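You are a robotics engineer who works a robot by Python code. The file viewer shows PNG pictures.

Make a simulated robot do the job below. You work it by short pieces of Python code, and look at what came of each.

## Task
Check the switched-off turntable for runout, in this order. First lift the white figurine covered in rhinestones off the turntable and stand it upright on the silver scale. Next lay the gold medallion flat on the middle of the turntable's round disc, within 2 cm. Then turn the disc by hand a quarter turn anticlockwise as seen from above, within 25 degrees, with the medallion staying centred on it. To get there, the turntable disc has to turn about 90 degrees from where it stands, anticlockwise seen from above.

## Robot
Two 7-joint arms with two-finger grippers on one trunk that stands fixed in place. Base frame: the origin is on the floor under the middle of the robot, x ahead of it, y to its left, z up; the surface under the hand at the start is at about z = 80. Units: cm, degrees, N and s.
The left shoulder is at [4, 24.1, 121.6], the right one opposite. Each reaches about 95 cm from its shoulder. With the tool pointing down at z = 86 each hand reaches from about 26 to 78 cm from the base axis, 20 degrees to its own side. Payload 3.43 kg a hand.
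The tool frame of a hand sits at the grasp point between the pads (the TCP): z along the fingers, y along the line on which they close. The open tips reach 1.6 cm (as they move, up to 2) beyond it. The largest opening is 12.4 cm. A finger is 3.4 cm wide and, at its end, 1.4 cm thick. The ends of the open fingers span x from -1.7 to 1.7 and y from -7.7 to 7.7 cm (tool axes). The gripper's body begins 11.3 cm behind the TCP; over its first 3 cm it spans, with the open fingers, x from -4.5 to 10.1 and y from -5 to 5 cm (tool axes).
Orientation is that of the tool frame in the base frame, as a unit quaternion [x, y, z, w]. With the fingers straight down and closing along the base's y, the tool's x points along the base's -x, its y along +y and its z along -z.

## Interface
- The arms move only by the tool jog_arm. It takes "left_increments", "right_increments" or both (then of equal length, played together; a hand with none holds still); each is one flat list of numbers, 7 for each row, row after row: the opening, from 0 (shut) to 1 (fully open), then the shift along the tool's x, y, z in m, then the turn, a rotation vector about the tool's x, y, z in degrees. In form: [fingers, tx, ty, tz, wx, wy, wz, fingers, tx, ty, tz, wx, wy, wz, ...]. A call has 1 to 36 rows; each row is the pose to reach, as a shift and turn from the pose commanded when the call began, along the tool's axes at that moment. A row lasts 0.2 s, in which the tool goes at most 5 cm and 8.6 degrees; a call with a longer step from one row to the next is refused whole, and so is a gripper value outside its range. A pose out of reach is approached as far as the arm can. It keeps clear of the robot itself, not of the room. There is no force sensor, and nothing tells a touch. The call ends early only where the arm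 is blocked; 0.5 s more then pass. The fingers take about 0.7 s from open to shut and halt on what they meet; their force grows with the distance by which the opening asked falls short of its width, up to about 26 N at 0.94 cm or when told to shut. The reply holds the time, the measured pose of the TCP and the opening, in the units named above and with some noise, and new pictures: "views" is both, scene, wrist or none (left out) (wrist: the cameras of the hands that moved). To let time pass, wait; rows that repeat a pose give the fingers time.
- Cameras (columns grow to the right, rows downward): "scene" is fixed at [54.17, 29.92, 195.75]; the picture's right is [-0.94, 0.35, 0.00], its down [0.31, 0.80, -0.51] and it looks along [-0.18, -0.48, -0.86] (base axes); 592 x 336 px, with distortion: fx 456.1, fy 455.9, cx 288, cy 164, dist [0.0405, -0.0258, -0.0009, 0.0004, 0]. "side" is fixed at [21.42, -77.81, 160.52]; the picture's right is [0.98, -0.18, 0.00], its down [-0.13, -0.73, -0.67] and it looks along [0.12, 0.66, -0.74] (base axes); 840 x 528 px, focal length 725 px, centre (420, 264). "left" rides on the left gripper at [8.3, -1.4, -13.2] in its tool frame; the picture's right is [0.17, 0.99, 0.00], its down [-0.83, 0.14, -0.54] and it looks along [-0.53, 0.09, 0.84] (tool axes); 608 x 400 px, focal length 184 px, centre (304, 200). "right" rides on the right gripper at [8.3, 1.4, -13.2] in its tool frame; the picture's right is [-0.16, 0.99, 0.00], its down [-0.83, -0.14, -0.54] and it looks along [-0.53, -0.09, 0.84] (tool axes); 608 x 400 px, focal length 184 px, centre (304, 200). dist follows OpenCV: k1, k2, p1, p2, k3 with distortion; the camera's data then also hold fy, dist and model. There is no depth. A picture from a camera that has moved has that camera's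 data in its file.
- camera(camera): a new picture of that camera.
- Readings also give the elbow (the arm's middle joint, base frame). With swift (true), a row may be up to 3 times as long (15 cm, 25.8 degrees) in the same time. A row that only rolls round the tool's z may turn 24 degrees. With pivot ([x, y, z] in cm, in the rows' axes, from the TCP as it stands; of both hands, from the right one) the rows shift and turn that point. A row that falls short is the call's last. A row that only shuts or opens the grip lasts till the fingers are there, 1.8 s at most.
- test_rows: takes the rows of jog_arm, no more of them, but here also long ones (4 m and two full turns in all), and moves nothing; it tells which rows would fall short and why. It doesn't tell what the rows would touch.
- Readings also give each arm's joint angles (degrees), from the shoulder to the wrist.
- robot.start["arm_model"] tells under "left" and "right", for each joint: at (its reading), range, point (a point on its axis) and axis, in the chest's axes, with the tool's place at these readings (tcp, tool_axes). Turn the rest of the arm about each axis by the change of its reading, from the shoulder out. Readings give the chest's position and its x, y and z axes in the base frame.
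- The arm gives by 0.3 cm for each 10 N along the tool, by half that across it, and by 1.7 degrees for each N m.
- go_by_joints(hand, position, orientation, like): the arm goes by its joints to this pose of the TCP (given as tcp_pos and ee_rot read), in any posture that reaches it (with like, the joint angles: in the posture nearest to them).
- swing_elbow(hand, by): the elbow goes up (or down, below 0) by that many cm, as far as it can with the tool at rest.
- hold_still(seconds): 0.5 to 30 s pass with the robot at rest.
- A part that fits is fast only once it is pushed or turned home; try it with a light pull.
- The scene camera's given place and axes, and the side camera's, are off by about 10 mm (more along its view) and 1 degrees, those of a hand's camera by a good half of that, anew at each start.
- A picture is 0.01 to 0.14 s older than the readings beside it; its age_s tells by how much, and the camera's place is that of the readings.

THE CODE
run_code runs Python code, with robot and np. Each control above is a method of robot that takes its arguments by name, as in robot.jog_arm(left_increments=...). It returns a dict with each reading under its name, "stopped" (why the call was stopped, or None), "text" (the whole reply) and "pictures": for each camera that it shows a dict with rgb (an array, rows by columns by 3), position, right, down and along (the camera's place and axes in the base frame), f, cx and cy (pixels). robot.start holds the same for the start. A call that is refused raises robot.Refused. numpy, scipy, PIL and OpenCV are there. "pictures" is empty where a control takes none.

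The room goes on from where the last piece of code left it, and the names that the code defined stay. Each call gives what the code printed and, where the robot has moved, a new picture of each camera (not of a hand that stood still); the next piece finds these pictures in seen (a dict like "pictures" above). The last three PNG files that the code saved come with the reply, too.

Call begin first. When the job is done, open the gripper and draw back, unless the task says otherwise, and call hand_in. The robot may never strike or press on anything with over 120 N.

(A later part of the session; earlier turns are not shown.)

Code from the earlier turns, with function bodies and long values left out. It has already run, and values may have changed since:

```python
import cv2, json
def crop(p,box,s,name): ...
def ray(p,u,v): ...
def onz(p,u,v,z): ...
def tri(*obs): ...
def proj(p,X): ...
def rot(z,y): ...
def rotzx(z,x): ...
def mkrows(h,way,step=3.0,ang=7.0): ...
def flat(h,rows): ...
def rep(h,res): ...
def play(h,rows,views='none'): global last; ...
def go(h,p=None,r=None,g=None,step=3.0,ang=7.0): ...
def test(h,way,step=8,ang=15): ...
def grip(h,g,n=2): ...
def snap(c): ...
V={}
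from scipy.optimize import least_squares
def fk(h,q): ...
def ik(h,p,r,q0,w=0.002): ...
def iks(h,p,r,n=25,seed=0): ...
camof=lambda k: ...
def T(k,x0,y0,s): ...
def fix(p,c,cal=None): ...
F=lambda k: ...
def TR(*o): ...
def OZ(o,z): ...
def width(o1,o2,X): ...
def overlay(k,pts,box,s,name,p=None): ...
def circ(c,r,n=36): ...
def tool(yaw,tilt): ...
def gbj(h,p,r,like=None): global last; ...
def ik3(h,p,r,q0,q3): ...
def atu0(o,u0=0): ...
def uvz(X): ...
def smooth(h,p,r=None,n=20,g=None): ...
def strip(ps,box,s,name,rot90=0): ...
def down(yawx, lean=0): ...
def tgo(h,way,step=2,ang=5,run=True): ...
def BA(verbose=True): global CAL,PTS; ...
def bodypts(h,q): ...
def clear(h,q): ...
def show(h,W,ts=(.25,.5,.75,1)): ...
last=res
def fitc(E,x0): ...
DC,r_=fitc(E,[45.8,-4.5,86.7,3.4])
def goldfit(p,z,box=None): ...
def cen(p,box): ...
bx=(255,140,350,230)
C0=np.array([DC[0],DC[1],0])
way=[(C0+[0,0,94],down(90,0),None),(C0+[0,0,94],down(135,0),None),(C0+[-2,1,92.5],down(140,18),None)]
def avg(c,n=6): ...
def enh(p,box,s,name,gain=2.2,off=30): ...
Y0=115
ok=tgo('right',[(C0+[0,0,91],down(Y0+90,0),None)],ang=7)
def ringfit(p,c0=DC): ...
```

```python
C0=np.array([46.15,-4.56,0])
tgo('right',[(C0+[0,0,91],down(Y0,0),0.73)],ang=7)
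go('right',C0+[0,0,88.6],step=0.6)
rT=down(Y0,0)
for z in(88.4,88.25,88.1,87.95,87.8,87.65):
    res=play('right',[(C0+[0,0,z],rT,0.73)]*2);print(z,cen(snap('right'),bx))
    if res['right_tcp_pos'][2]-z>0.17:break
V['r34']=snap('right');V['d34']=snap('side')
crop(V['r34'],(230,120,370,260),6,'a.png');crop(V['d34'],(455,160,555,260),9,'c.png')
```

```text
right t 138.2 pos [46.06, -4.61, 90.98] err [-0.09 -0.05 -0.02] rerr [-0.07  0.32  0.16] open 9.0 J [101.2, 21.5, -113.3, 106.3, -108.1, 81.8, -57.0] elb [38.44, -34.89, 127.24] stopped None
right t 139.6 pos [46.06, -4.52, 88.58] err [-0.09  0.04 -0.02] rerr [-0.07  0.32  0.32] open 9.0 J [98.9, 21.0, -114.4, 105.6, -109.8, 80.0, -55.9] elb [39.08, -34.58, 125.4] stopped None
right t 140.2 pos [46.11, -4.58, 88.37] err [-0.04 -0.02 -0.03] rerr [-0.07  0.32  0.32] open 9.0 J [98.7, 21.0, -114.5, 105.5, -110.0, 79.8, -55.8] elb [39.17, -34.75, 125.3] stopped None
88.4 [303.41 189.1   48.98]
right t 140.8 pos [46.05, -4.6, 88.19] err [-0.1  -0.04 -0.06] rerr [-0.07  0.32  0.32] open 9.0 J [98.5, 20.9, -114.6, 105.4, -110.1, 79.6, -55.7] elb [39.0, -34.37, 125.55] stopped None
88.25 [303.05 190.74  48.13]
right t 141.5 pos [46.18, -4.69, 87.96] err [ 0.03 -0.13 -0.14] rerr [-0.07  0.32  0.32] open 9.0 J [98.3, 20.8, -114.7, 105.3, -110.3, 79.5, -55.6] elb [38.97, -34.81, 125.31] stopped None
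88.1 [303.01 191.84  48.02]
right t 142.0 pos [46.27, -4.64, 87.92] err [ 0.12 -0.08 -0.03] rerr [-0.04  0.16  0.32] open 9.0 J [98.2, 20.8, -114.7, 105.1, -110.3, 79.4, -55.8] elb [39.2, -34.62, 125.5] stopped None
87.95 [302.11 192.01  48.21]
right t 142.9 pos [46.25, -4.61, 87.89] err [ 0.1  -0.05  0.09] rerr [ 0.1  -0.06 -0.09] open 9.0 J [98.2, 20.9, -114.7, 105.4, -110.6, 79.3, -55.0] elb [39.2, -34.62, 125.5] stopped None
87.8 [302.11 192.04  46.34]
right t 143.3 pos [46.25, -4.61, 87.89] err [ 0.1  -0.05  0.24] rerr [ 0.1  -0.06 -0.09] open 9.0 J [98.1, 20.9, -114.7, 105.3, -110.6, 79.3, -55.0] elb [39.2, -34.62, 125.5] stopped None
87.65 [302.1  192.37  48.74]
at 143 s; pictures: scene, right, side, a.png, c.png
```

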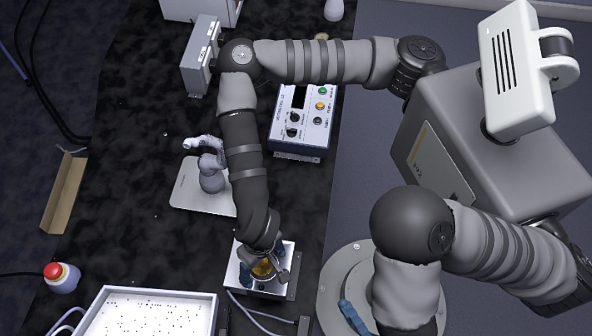

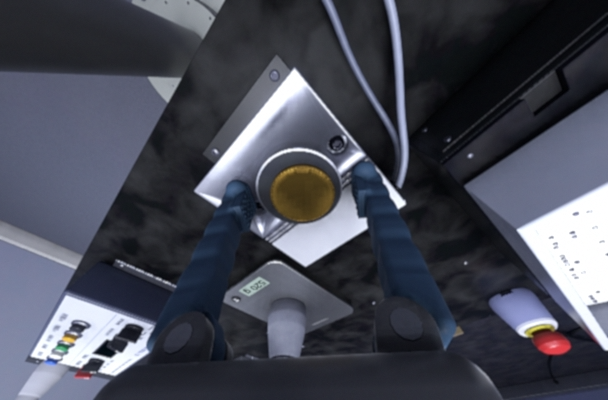

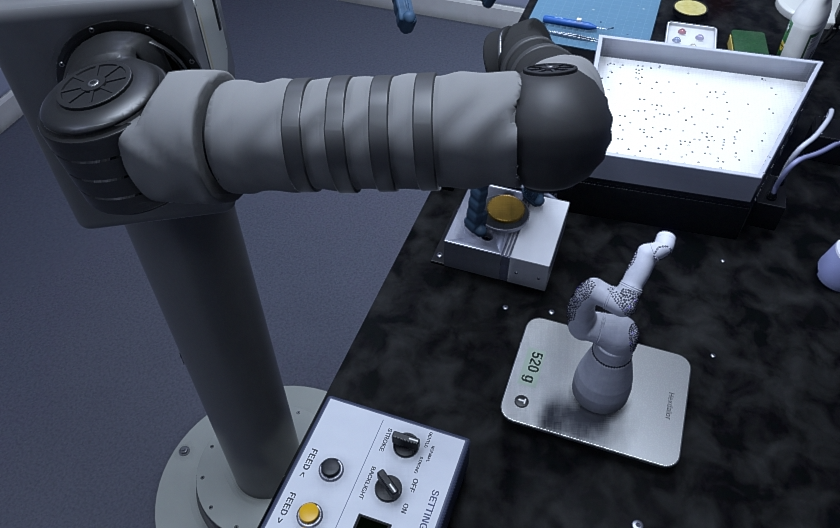

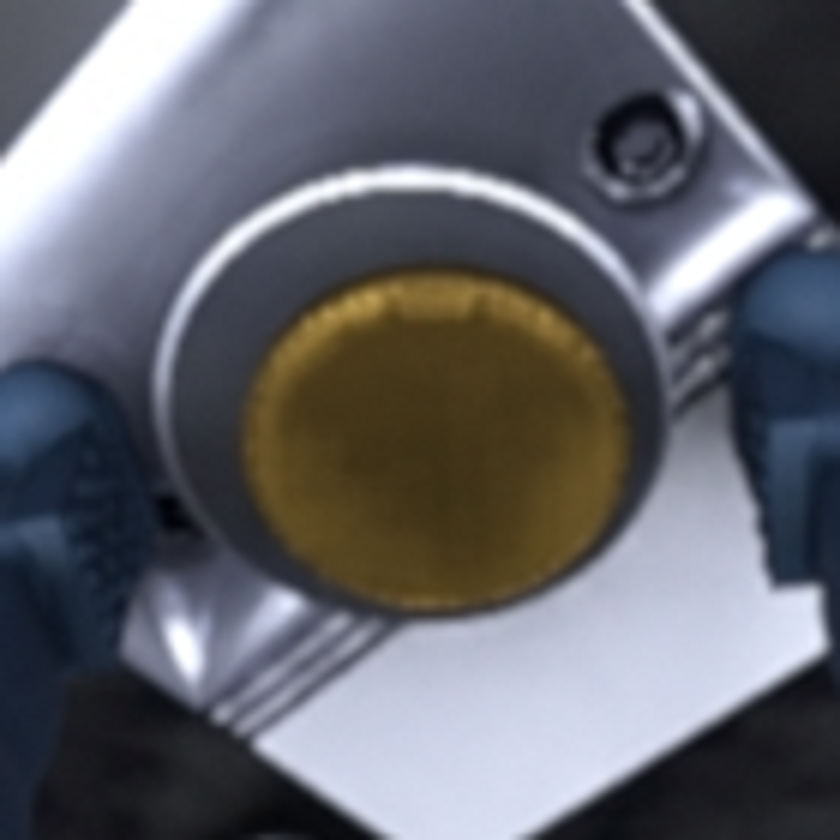

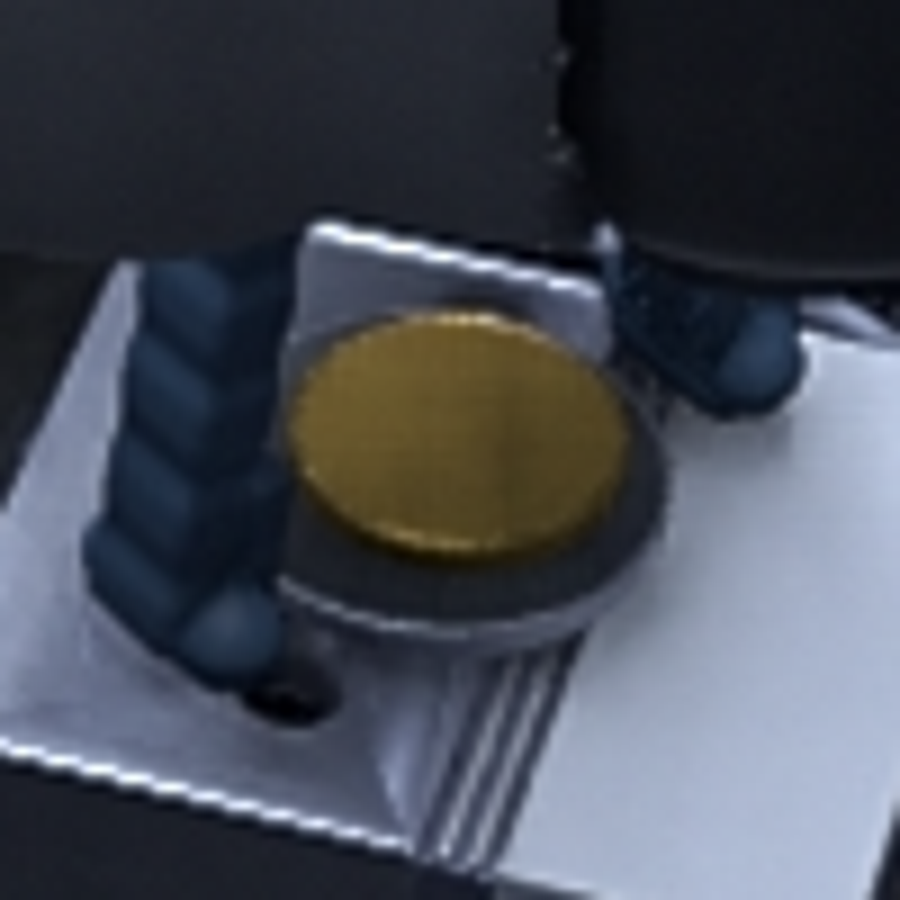

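```python
PT=C0+[0,0,88.15]
play('right',[(PT,rT,0.73)]*2)
play('right',[(PT,rT,g) for g in(0.69,0.66,0.63,0.60,0.57,0.55,0.55,0.55)])
V['r35']=avg('right',2);V['d35']=snap('side');print(cen(V['r35'],bx),goldfit(F('r35'),87.4,bx),ringfit(F('r35')))
crop(V['r35'],(230,120,370,260),6,'a.png');crop(V['d35'],(455,160,555,260),9,'c.png')
```

```text
right t 144.0 pos [46.11, -4.59, 88.1] err [-0.04 -0.03 -0.05] rerr [0.06 0.1  0.  ] open 9.0 J [98.3, 20.9, -114.6, 105.4, -110.4, 79.5, -55.2] elb [38.99, -34.22, 125.44] stopped None
right t 146.2 pos [46.02, -4.55, 88.07] err [-0.13  0.01 -0.08] rerr [-0.13  0.22 -0.09] open 7.69 J [98.4, 21.0, -114.6, 105.5, -110.3, 79.6, -55.2] elb [38.99, -34.22, 125.44] stopped None
[304.   190.95  48.29] (array([46.46, -4.54,  2.74]), np.float64(0.04924889053878895)) (array([46.16, -4.55,  3.67]), 57, np.float64(0.025940341164003122))
at 146 s; pictures: scene, right, side, a.png, c.png
```

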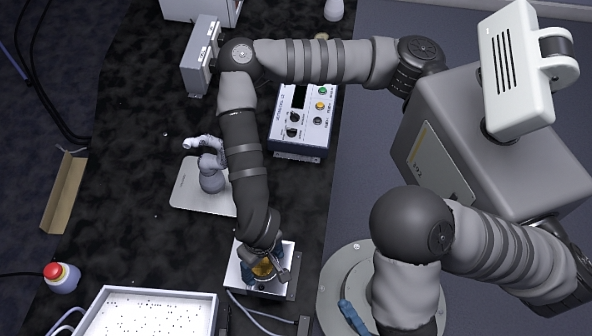

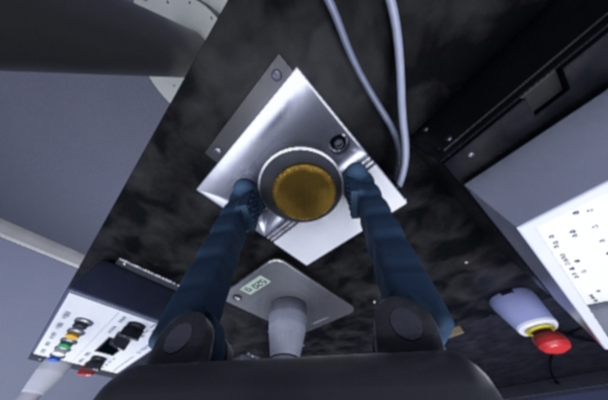

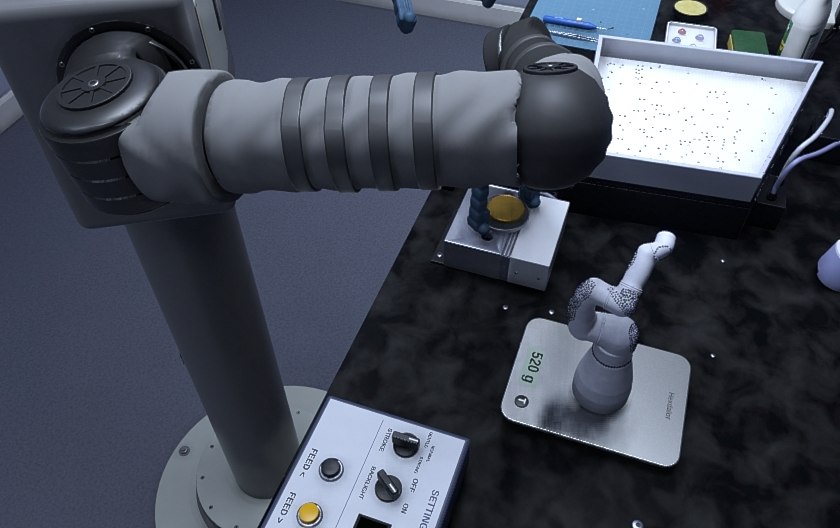

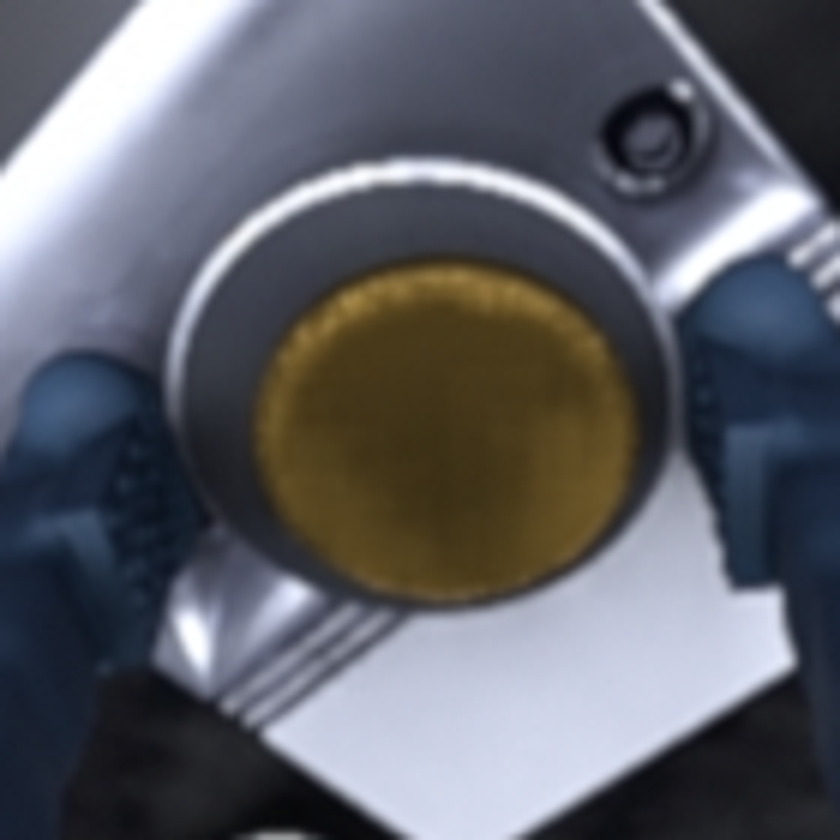

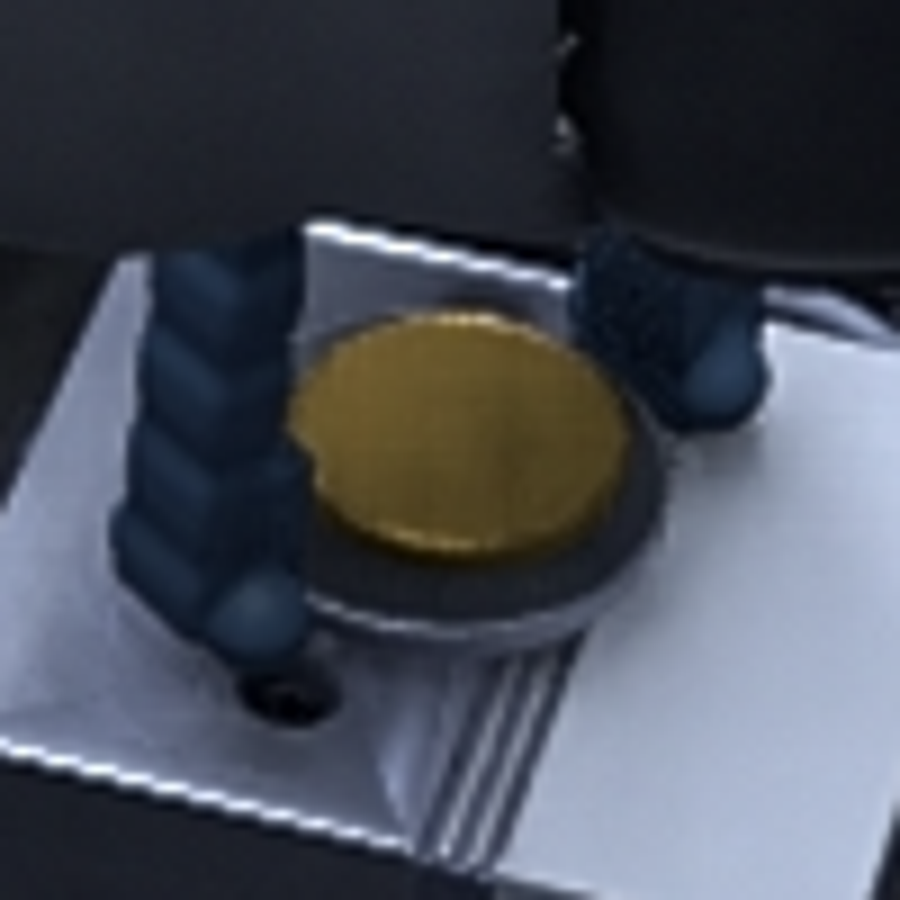

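```python
def offs(k):
    g,_=goldfit(F(k),87.4,bx);c=ringfit(F(k))[0];d=g[:2]-c[:2]
    print(k,'offset',d,'az %.0f'%np.degrees(np.arctan2(d[1],d[0])),'r %.2f'%np.linalg.norm(d))
offs('r35')
tgo('right',[(PT,down(Y0+30,0),None)],ang=3)
V['r36']=avg('right',2);V['d36']=snap('side');offs('r36')
strip([V['r35'],V['r36']],(240,130,360,240),5,'a.png');strip([V['d35'],V['d36']],(465,180,540,245),8,'c.png')
```

```text
r35 offset [0.3  0.01] az 2 r 0.30
right t 148.8 pos [46.07, -4.52, 88.07] err [-0.08  0.04 -0.08] rerr [-0.22  0.07 -2.2 ] open 7.68 J [100.3, 20.0, -117.0, 105.4, -108.0, 77.0, -82.2] elb [39.09, -33.99, 126.53] stopped None
r36 offset [ 0.32 -0.01] az -2 r 0.32
at 149 s; pictures: scene, right, side, a.png, c.png
```

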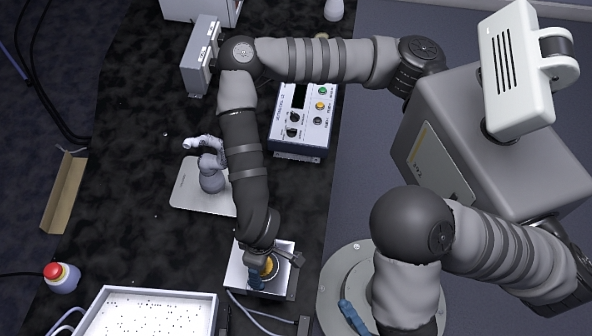

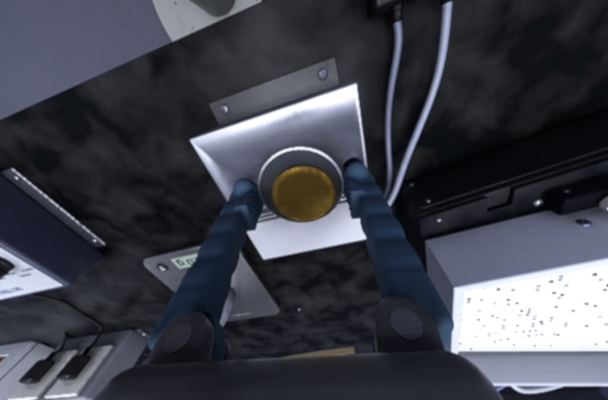

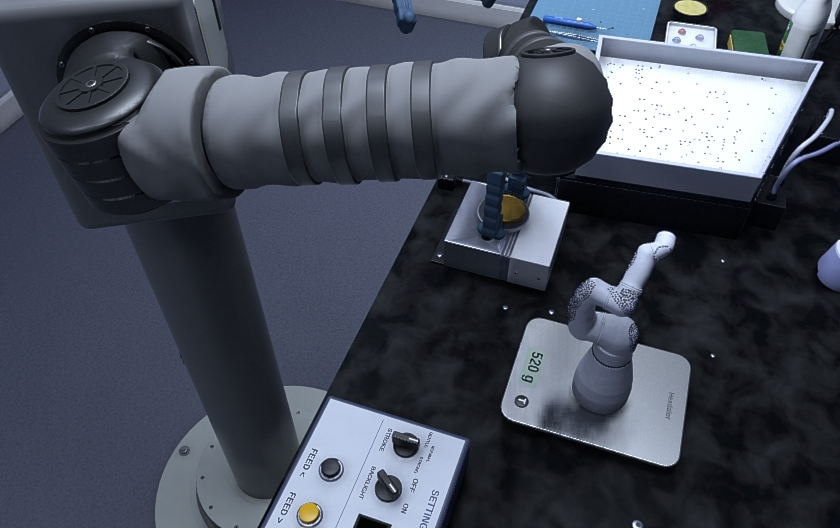

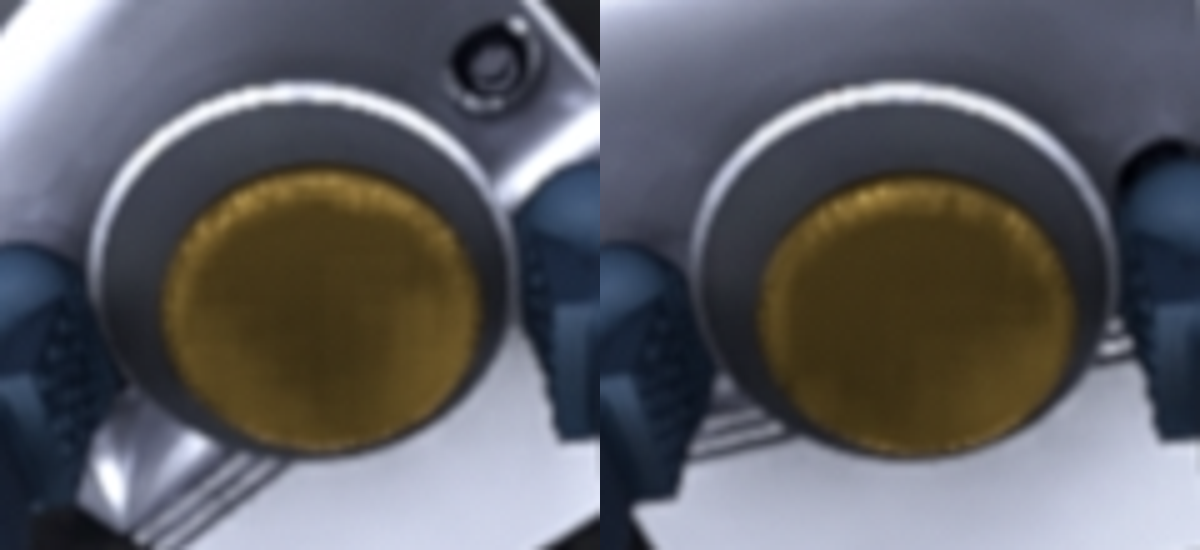

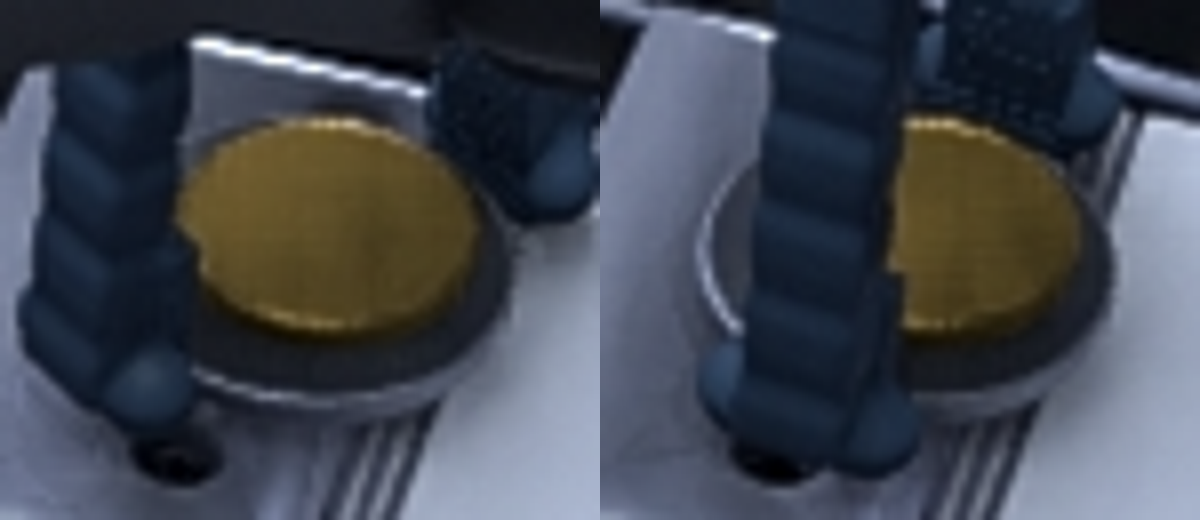

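```python
play('right',[(PT,down(Y0+28,0),0.55)]*2)
play('right',[(PT,down(Y0+28,0),g) for g in(0.6,0.65,0.7,0.74,0.74)])
go('right',C0+[0,0,92],step=1)
tgo('right',[(np.array([DC[0],DC[1],0])+[-2,1,92.5],down(140,18),0.78)],ang=5)
V['r37']=avg('right',4);V['d37']=avg('side',2);offs('r37');offs('r31')
enh(V['r37'],(265,120,350,200),10,'a.png');enh(V['d37'],(465,180,540,245),11,'b.png')
print(goldfit(F('d37'),87.4,(485,180,540,240)),goldfit(F('d31'),87.4,(485,180,540,240)))
```

```text
right t 149.5 pos [46.06, -4.52, 88.07] err [-0.09  0.04 -0.08] rerr [-0.07  0.15 -0.09] open 7.68 J [100.3, 20.0, -117.0, 105.4, -108.0, 77.0, -82.3] elb [39.09, -33.99, 126.53] stopped None
right t 151.7 pos [46.2, -4.6, 88.11] err [ 0.05 -0.04 -0.04] rerr [-0.11  0.04 -0.09] open 9.16 J [100.3, 20.0, -116.9, 105.5, -108.0, 77.0, -82.2] elb [38.86, -34.06, 126.37] stopped None
right t 153.1 pos [46.16, -4.43, 91.93] err [ 0.01  0.13 -0.07] rerr [-0.11  0.04 -0.09] open 9.16 J [104.1, 20.8, -115.1, 106.6, -105.1, 80.0, -84.3] elb [38.37, -34.56, 128.92] stopped None
right t 154.4 pos [44.18, -3.63, 92.5] err [0.07 0.   0.  ] rerr [ 0.22  0.04 -0.11] open 9.67 J [109.9, 9.9, -119.6, 114.8, -119.0, 86.3, -62.5] elb [38.87, -27.74, 132.68] stopped None
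r37 offset [ 0.35 -0.04] az -6 r 0.35
r31 offset [ 0.36 -0.04] az -6 r 0.36
(array([46.45, -4.57,  2.7 ]), np.float64(0.08733584907084704)) (array([46.44, -4.57,  2.7 ]), np.float64(0.08615074582701128))
at 155 s; pictures: scene, right, side, a.png, b.png
```

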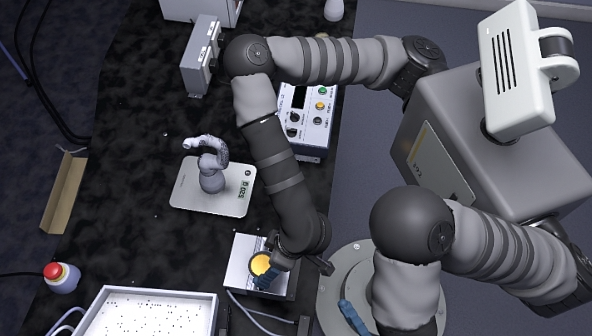

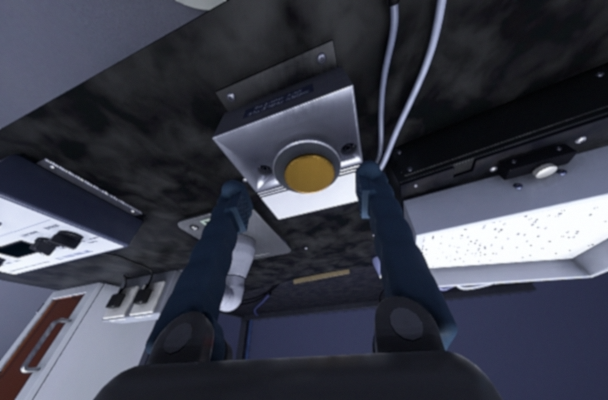

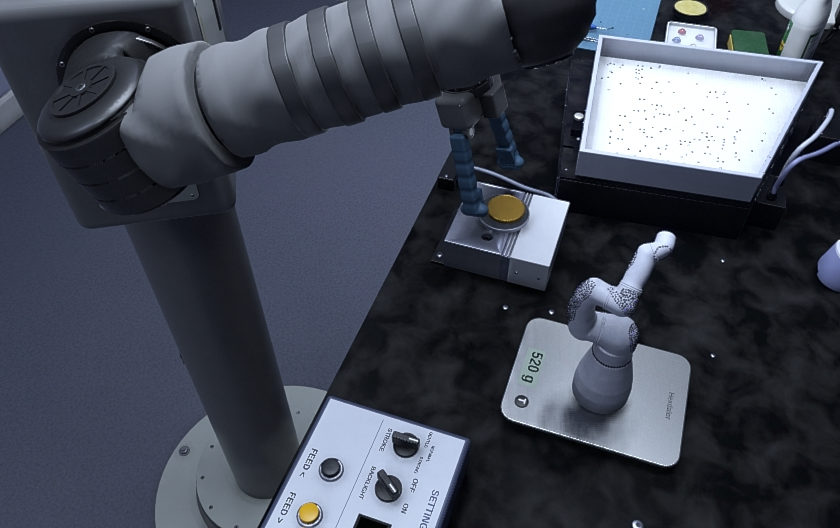

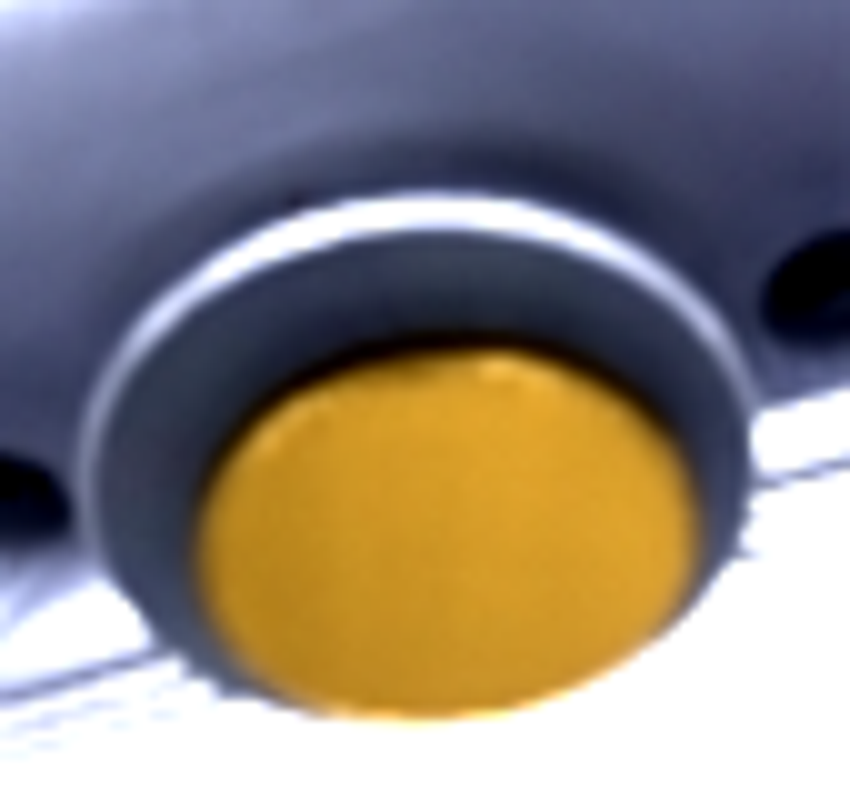

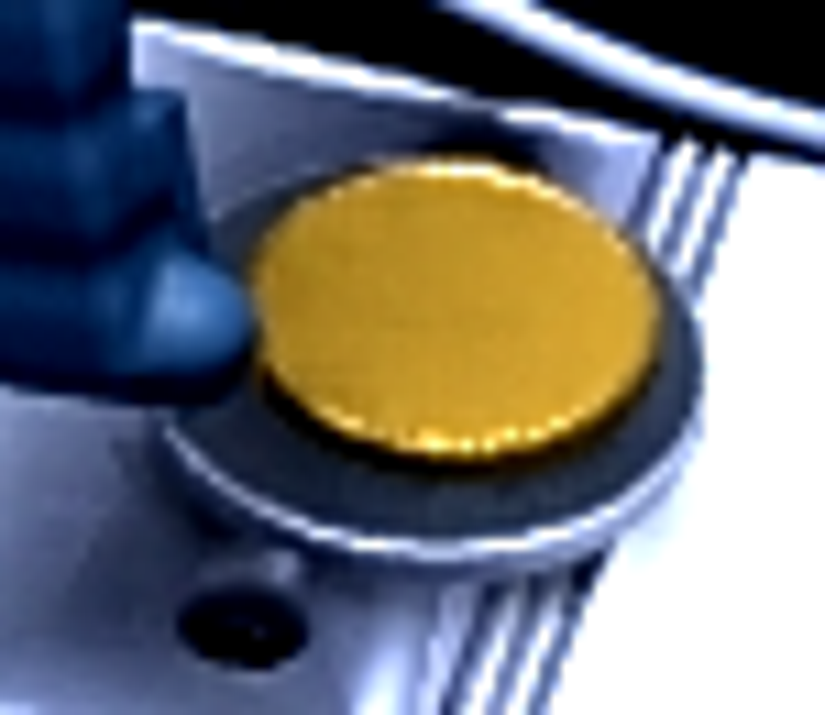

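```python
print('mark',TR(('l0',285/12,100+303/12),('r31',265+298/10,120+203/10)),DC)
def viewpose(az,lean,dist,zc,side=1.4):
    r=down(az,lean);cam=C0+dist*np.array([np.cos(np.radians(az)),np.sin(np.radians(az)),0])+[0,0,zc]
    return cam-r.apply([8.3,side,-13.2]),r
for az,ln in((200,70),(215,70),(180,60)):
    p_,r_=viewpose(az,ln,10,92);print(az,ln,p_)
    tgo('right',[(C0+[0,0,97],down(az,15),None),(p_,r_,None)],ang=8,run=False)
```

```text
mark (array([42.61, -2.61, 86.52]), array([0., 0.])) [46.11 -4.63 86.91  3.63]
200 70 [51.56 -4.08 95.28]
NOT RUN 15 right hand would fall short: row 12, 13, 14, 15 (row 12: joint 5 at its end (1 is at the shoulder); short by 0.4 cm and 4.0 degrees; another posture of the arm reaches the last pose)
215 70 [51.25 -2.7  95.28]
NOT RUN 17 right hand would fall short: row 15, 16, 17 (row 15: joint 5 at its end (1 is at the shoulder); short by 0.9 cm and 10.0 degrees; another posture of the arm reaches the last pose)
180 60 [51.73 -5.96 92.59]
NOT RUN 12 right hand would fall short: row 11, 12 (row 11: joint 3, 5 at its end (1 is at the shoulder); short by 0.4 cm and 2.0 degrees; another posture of the arm reaches the last pose)
at 155 s; pictures: scene, side
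```

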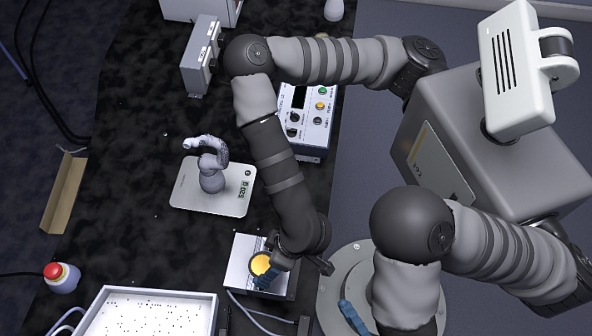

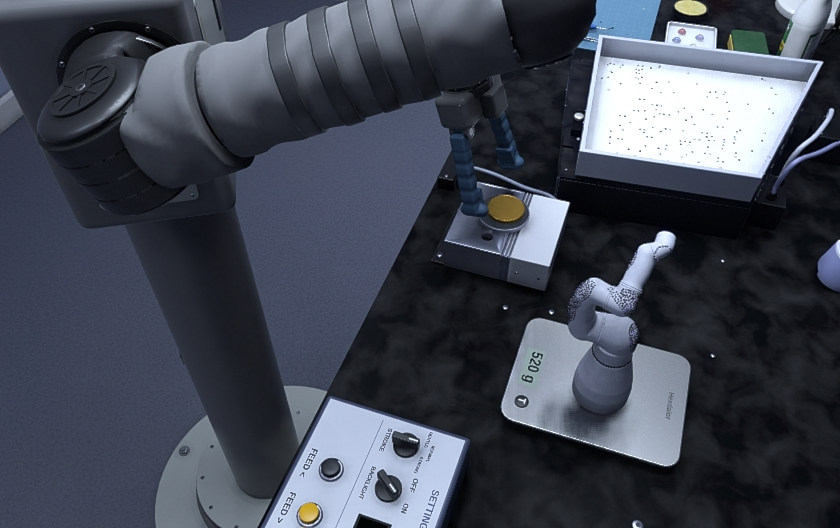

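```python
for az,ln,dist,zc in((185,56,9.5,93),(180,52,10,93.5),(175,48,10,94)):
    p_,r_=viewpose(az,ln,dist,zc);print(az,ln,p_)
    if tgo('right',[(C0+[0,0,96],down(az,20),0.9),(p_,r_,None)],ang=5):break
V['r38']=avg('right',6)
crop(V['r38'],(170,20,450,260),4,'a.png')
```

```text
185 56 [52.33 -5.42 92.5 ]
NOT RUN 18 right hand would fall short: row 17, 18 (row 17: joint 3, 5 at its end (1 is at the shoulder); short by 0.9 cm and 5.0 degrees; another posture of the arm reaches the last pose)
180 52 [51.66 -5.96 91.91]
NOT RUN 16 right hand would fall short: row 16 (row 16: joint 3, 5 at its end (1 is at the shoulder); short by 0.6 cm and 3.0 degrees; another posture of the arm reaches the last pose)
175 48 [51.37 -6.42 91.34]
right t 158.3 pos [51.26, -6.29, 91.34] err [-0.11  0.13  0.  ] rerr [-0.08  0.06 -0.18] open 11.16 J [114.5, 2.8, -140.4, 125.5, -163.7, 84.8, -58.0] elb [38.16, -24.04, 134.21] stopped None
at 159 s; pictures: scene, right, side, a.png
```

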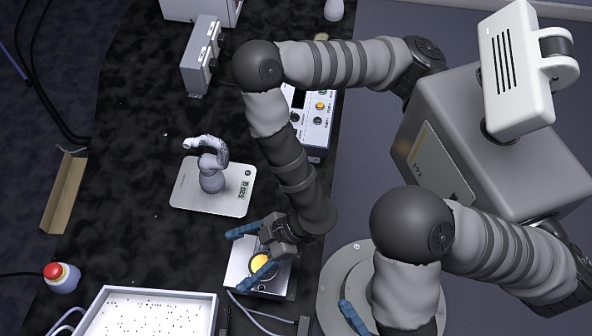

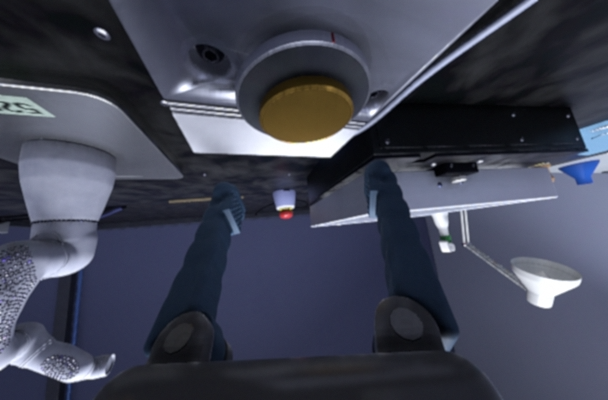

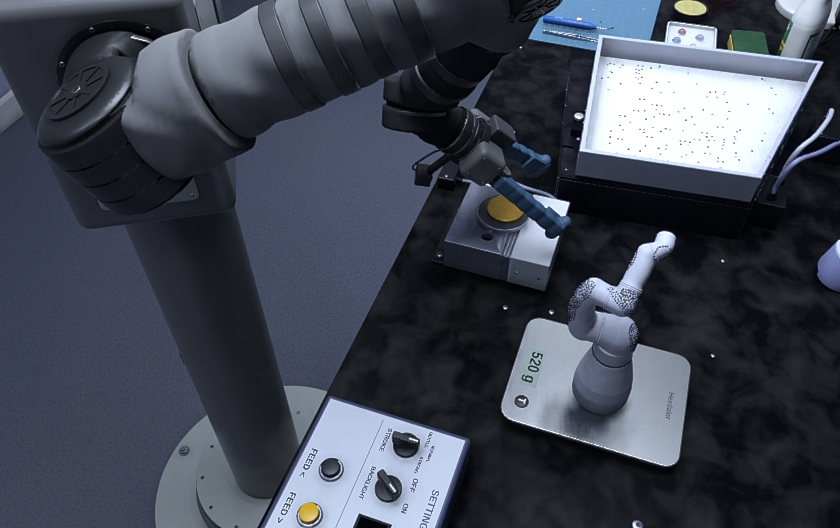

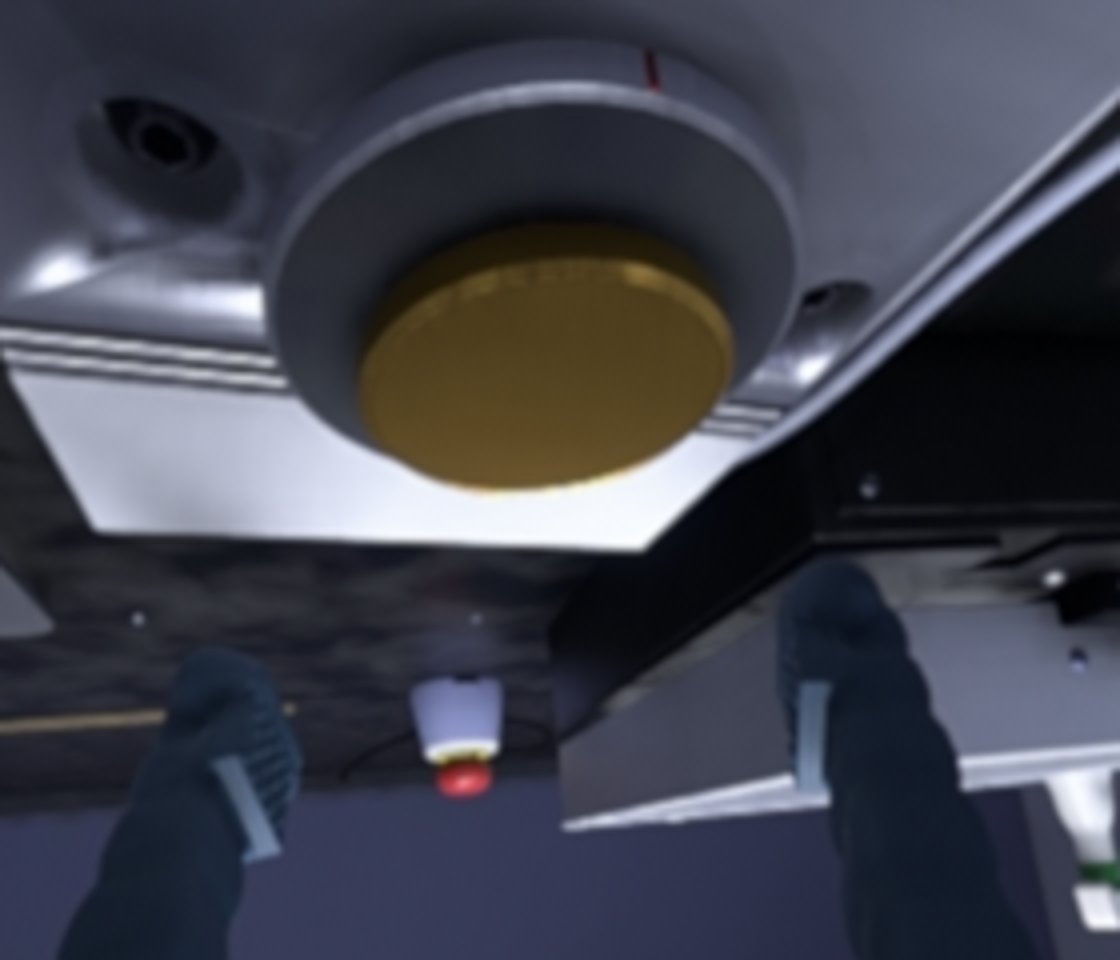

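```python
r38=T('r38',170,20,4)
def markaz(o,z=86.5):
    a,d=ray(F(o[0]),o[1],o[2]);c=np.array([46.1,-4.57]);A=d[:2]@d[:2];B=2*d[:2]@(a[:2]-c);Cc=(a[:2]-c)@(a[:2]-c)-3.88**2
    t=(-B-np.sqrt(B*B-4*A*Cc))/(2*A);X=a+t*d;return np.degrees(np.arctan2(X[1]-c[1],X[0]-c[0]))%360,X[2]
print(markaz(r38(652,68)),markaz(r38(650,48)),markaz(r38(655,90)))
tgo('right',[(C0+[0,0,95],down(170,20),0.75),(C0+[0,0,92],down(150,0),0.75)],ang=6)
Y1=150
go('right',C0+[0,0,88.3],step=0.8)
PT=C0+[0,0,88.3]
play('right',[(PT,down(Y1,0),g) for g in(0.69,0.65,0.62,0.585,0.585,0.585,0.585)])
def tw(P,a,g,n=3):
    res=play('right',[(P,down(a,0),g)]*n);return res
for a in(-1,-2,-3,-4,-2,0,1,2,3,4,2,0):
    print(a,end=' ');tw(PT,Y1+a,0.585)
```

```text
(np.float64(146.44612859490113), np.float64(86.21394450991883)) (np.float64(146.21850775371072), np.float64(85.9554026345723)) (np.float64(146.54223663294604), np.float64(86.490920853126))
right t 161.8 pos [46.13, -4.54, 91.99] err [-0.02  0.02 -0.01] rerr [-0.03 -0.11 -0.02] open 9.29 J [108.8, 18.7, -120.8, 106.9, -99.0, 73.2, -89.9] elb [38.53, -33.62, 131.38] stopped None
right t 163.2 pos [46.26, -4.71, 88.28] err [ 0.11 -0.15 -0.02] rerr [ 0.08 -0.14 -0.02] open 9.29 J [105.0, 17.8, -122.5, 105.7, -102.0, 70.3, -87.6] elb [38.62, -32.77, 129.05] stopped None
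right t 169.8 pos [46.15, -4.5, 88.76] err [0.   0.06 0.46] rerr [-0.14 -0.08 -0.02] open 7.19 J [105.4, 17.7, -122.4, 105.7, -101.6, 70.8, -88.0] elb [38.81, -33.24, 129.55] stopped None
-1 right t 170.5 pos [46.19, -4.48, 88.75] err [0.04 0.08 0.45] rerr [-0.47  0.01  0.26] open 7.29 J [105.4, 17.5, -122.4, 105.4, -101.5, 71.1, -87.4] elb [38.93, -32.8, 129.25] stopped None
-2 right t 171.3 pos [46.24, -4.56, 88.73] err [0.09 0.   0.43] rerr [-0.47  0.02  0.31] open 7.29 J [105.3, 17.5, -122.3, 105.4, -101.6, 71.2, -86.5] elb [38.93, -32.8, 129.25] stopped None
-3 right t 172.2 pos [46.28, -4.59, 88.73] err [ 0.13 -0.03  0.43] rerr [-0.41  0.24  0.37] open 7.25 J [105.3, 17.6, -122.3, 105.2, -101.4, 71.3, -85.9] elb [38.99, -32.68, 129.3] stopped None
-4 right t 172.9 pos [46.45, -4.65, 88.69] err [ 0.3  -0.09  0.39] rerr [-0.47  0.02  0.65] open 7.25 J [105.3, 17.6, -122.3, 105.3, -101.6, 71.4, -85.0] elb [39.0, -32.73, 129.31] stopped None
-2 right t 173.9 pos [46.29, -4.46, 88.69] err [0.14 0.1  0.39] rerr [-0.25 -0.05  0.06] open 7.25 J [105.3, 17.7, -122.3, 105.4, -101.5, 71.2, -86.5] elb [39.0, -32.73, 129.31] stopped None
0 right t 174.6 pos [46.22, -4.61, 88.67] err [ 0.07 -0.05  0.37] rerr [-0.44  0.12 -0.13] open 7.25 J [105.3, 17.5, -122.3, 105.5, -101.5, 71.1, -87.9] elb [38.92, -32.58, 129.41] stopped None
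1 right t 175.3 pos [46.17, -4.59, 88.68] err [ 0.02 -0.03  0.38] rerr [-0.33  0.09 -0.43] open 7.25 J [105.4, 17.7, -122.3, 105.6, -101.4, 70.9, -88.7] elb [38.83, -32.67, 129.34] stopped None
2 right t 176.0 pos [46.18, -4.57, 88.69] err [ 0.03 -0.01  0.39] rerr [-0.19  0.17 -0.35] open 7.25 J [105.4, 17.6, -122.3, 105.5, -101.2, 71.0, -89.9] elb [38.83, -32.67, 129.34] stopped None
3 right t 176.7 pos [46.03, -4.44, 88.77] err [-0.12  0.12  0.47] rerr [ 0.05  0.22 -0.29] open 7.25 J [105.4, 17.7, -122.3, 105.5, -101.0, 70.8, -91.0] elb [38.83, -32.67, 129.34] stopped None
4 right t 177.5 pos [45.99, -4.41, 88.76] err [-0.16  0.15  0.46] rerr [-0.42  0.21 -0.13] open 7.25 J [105.5, 17.5, -122.4, 105.6, -101.1, 70.8, -91.9] elb [38.77, -32.25, 129.63] stopped None
2 right t 178.1 pos [46.1, -4.43, 88.77] err [-0.05  0.13  0.47] rerr [-0.25  0.42  0.23] open 7.29 J [105.3, 17.6, -122.3, 105.3, -100.9, 71.0, -90.8] elb [38.93, -32.65, 129.54] stopped None
0 right t 178.8 pos [46.17, -4.6, 88.76] err [ 0.02 -0.04  0.46] rerr [-0.39 -0.13  0.34] open 7.23 J [105.4, 17.7, -122.3, 105.6, -101.5, 71.0, -88.5] elb [38.93, -32.65, 129.54] stopped None
at 179 s; pictures: scene, right, side
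```

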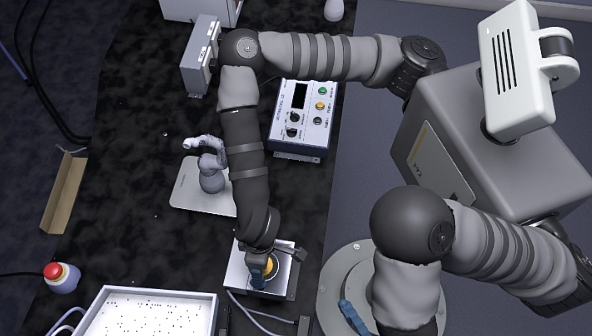

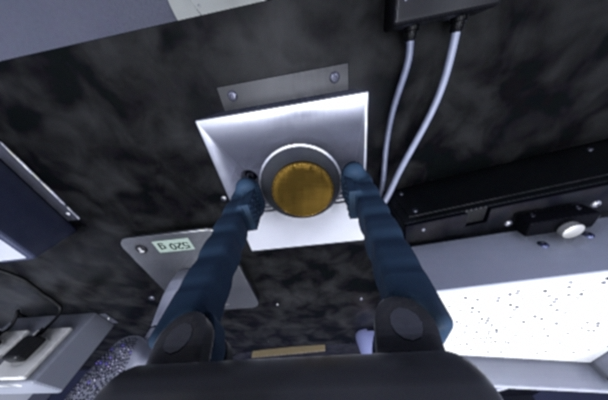

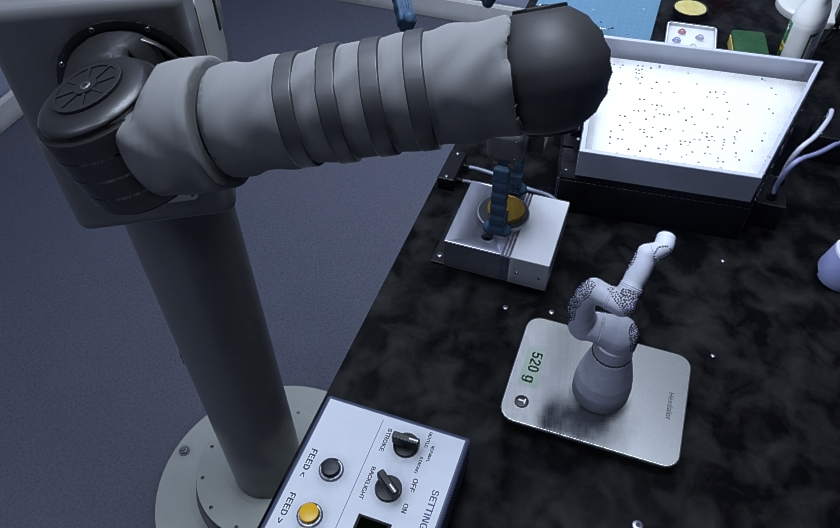

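```python
V['r39']=avg('right',2);offs('r39')
tgo('right',[(PT,down(Y1+20,0),None)],ang=2)
V['r40']=avg('right',2);offs('r40');V['d40']=snap('side')
strip([V['r39'],V['r40']],(240,130,360,240),5,'a.png');crop(V['d40'],(455,160,555,260),9,'c.png')
```

```text
r39 offset [ 0.56 -0.01] az -1 r 0.56
right t 181.5 pos [45.84, -4.48, 88.75] err [-0.31  0.08  0.45] rerr [-0.43  0.38 -0.21] open 7.23 J [106.0, 17.0, -123.2, 105.7, -100.3, 70.1, -107.4] elb [38.65, -32.35, 129.9] stopped None
r40 offset [0.32 0.02] az 3 r 0.32
at 182 s; pictures: scene, right, side, a.png, c.png
```

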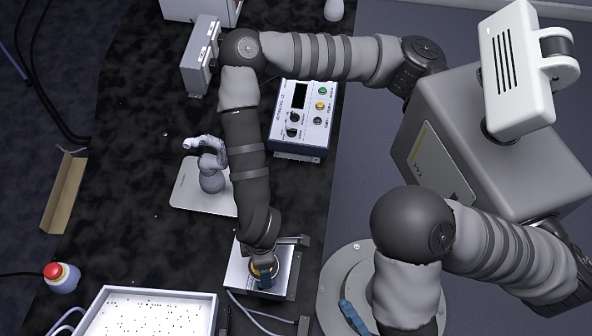

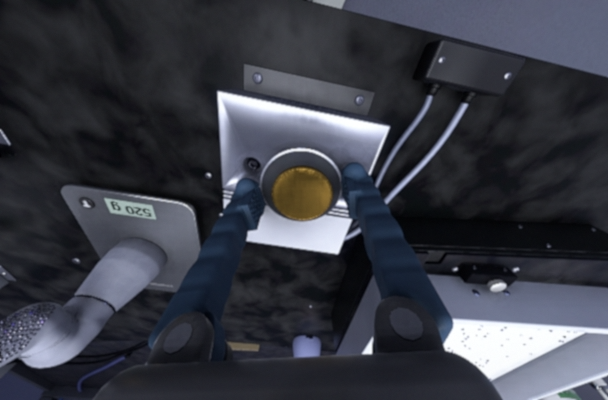

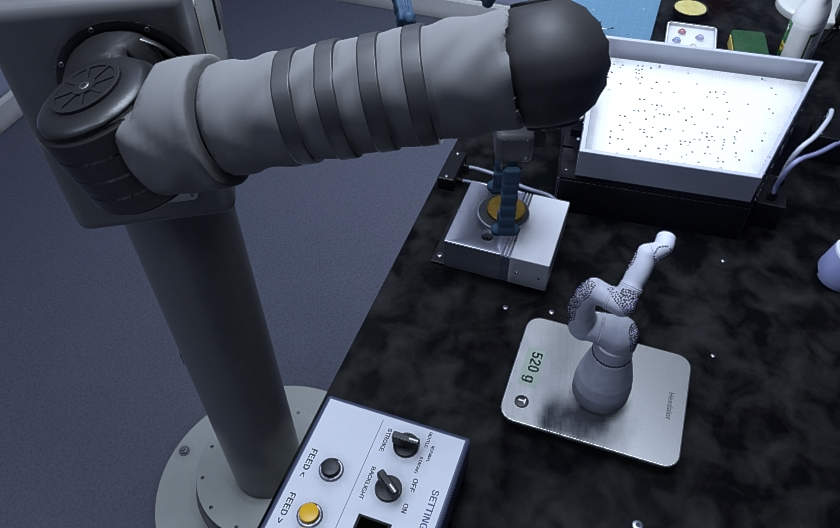

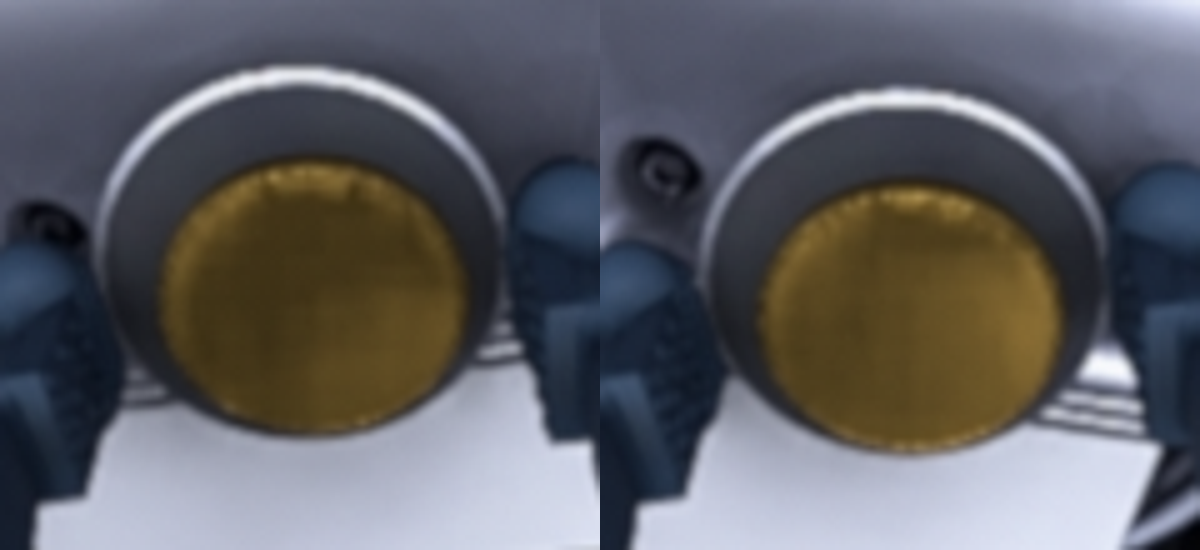

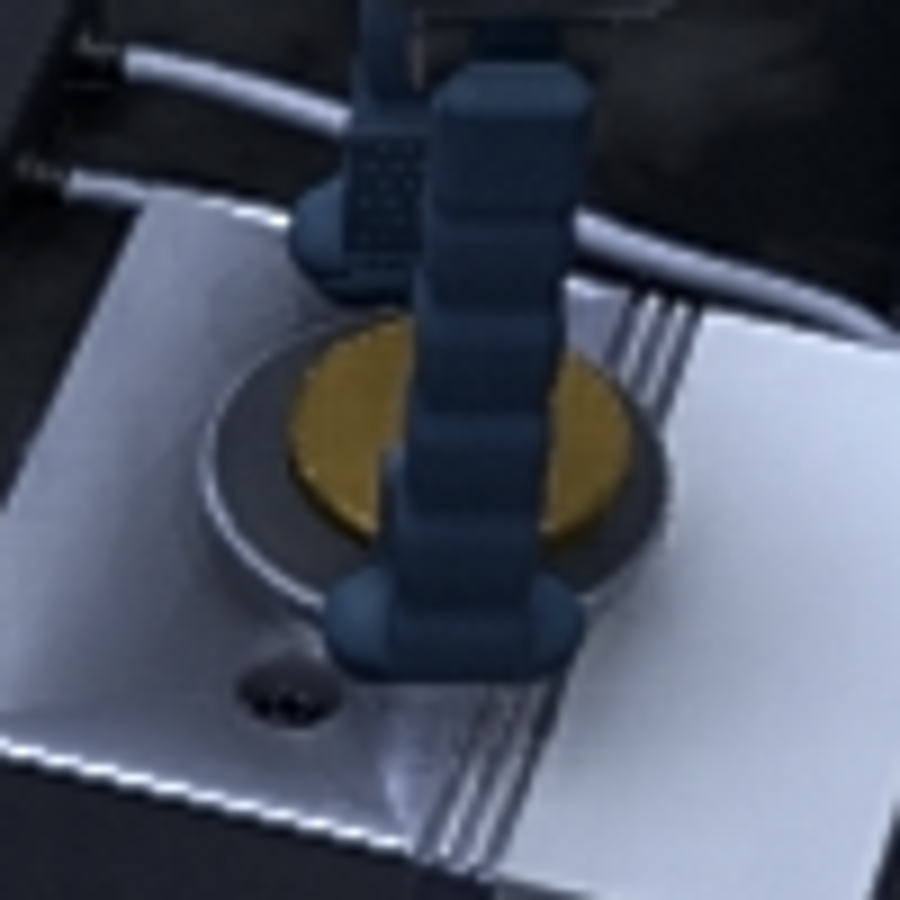

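```python
grip('right',0.75,3)
go('right',C0+[0,0,93],step=1)
gbj('right',C0+[0,0,94],down(150,0),last['right_joint angles'])
go('right',C0+[0,0,89],step=1)
PT=C0+[0,0,88.1]
go('right',PT,step=0.3)
play('right',[(PT,down(Y1,0),g) for g in(0.69,0.65,0.60,0.57,0.57)])
V['r41']=snap('right');V['d41']=snap('side')
crop(V['d41'],(455,160,555,260),9,'c.png')
```

```text
right t 182.7 pos [46.2, -4.56, 88.18] err [ 0.05  0.   -0.12] rerr [0.   0.   0.02] open 9.26 J [105.6, 17.3, -123.4, 105.6, -100.8, 69.3, -107.8] elb [38.86, -32.41, 129.27] stopped None
right t 184.2 pos [46.11, -4.51, 92.82] err [-0.04  0.05 -0.18] rerr [-0.01 -0.11  0.02] open 9.26 J [110.3, 18.7, -121.0, 107.2, -97.3, 73.1, -110.6] elb [37.84, -33.02, 132.48] stopped None
right t 185.3 pos [46.13, -4.61, 93.97] err [-0.02 -0.05 -0.03] rerr [0.03 0.11 0.09] open 9.26 J [108.1, 20.6, -116.5, 107.2, -100.9, 78.7, -92.1] elb [37.95, -34.42, 131.29] stopped None
right t 186.8 pos [46.05, -4.62, 89.07] err [-0.1  -0.06  0.07] rerr [-0.08  0.14  0.09] open 9.26 J [103.1, 19.4, -118.9, 106.0, -104.8, 74.8, -89.1] elb [38.99, -33.83, 128.21] stopped None
right t 188.0 pos [46.13, -4.51, 88.12] err [-0.02  0.05  0.02] rerr [-0.08  0.14  0.09] open 9.26 J [102.1, 19.1, -119.3, 105.4, -105.4, 74.1, -88.9] elb [39.0, -33.43, 127.47] stopped None
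right t 189.5 pos [46.1, -4.56, 88.1] err [-0.05  0.    0.  ] rerr [-0.05  0.25  0.09] open 7.68 J [102.1, 19.1, -119.3, 105.4, -105.3, 74.2, -88.9] elb [39.0, -33.43, 127.47] stopped None
at 190 s; pictures: scene, right, side, c.png
```

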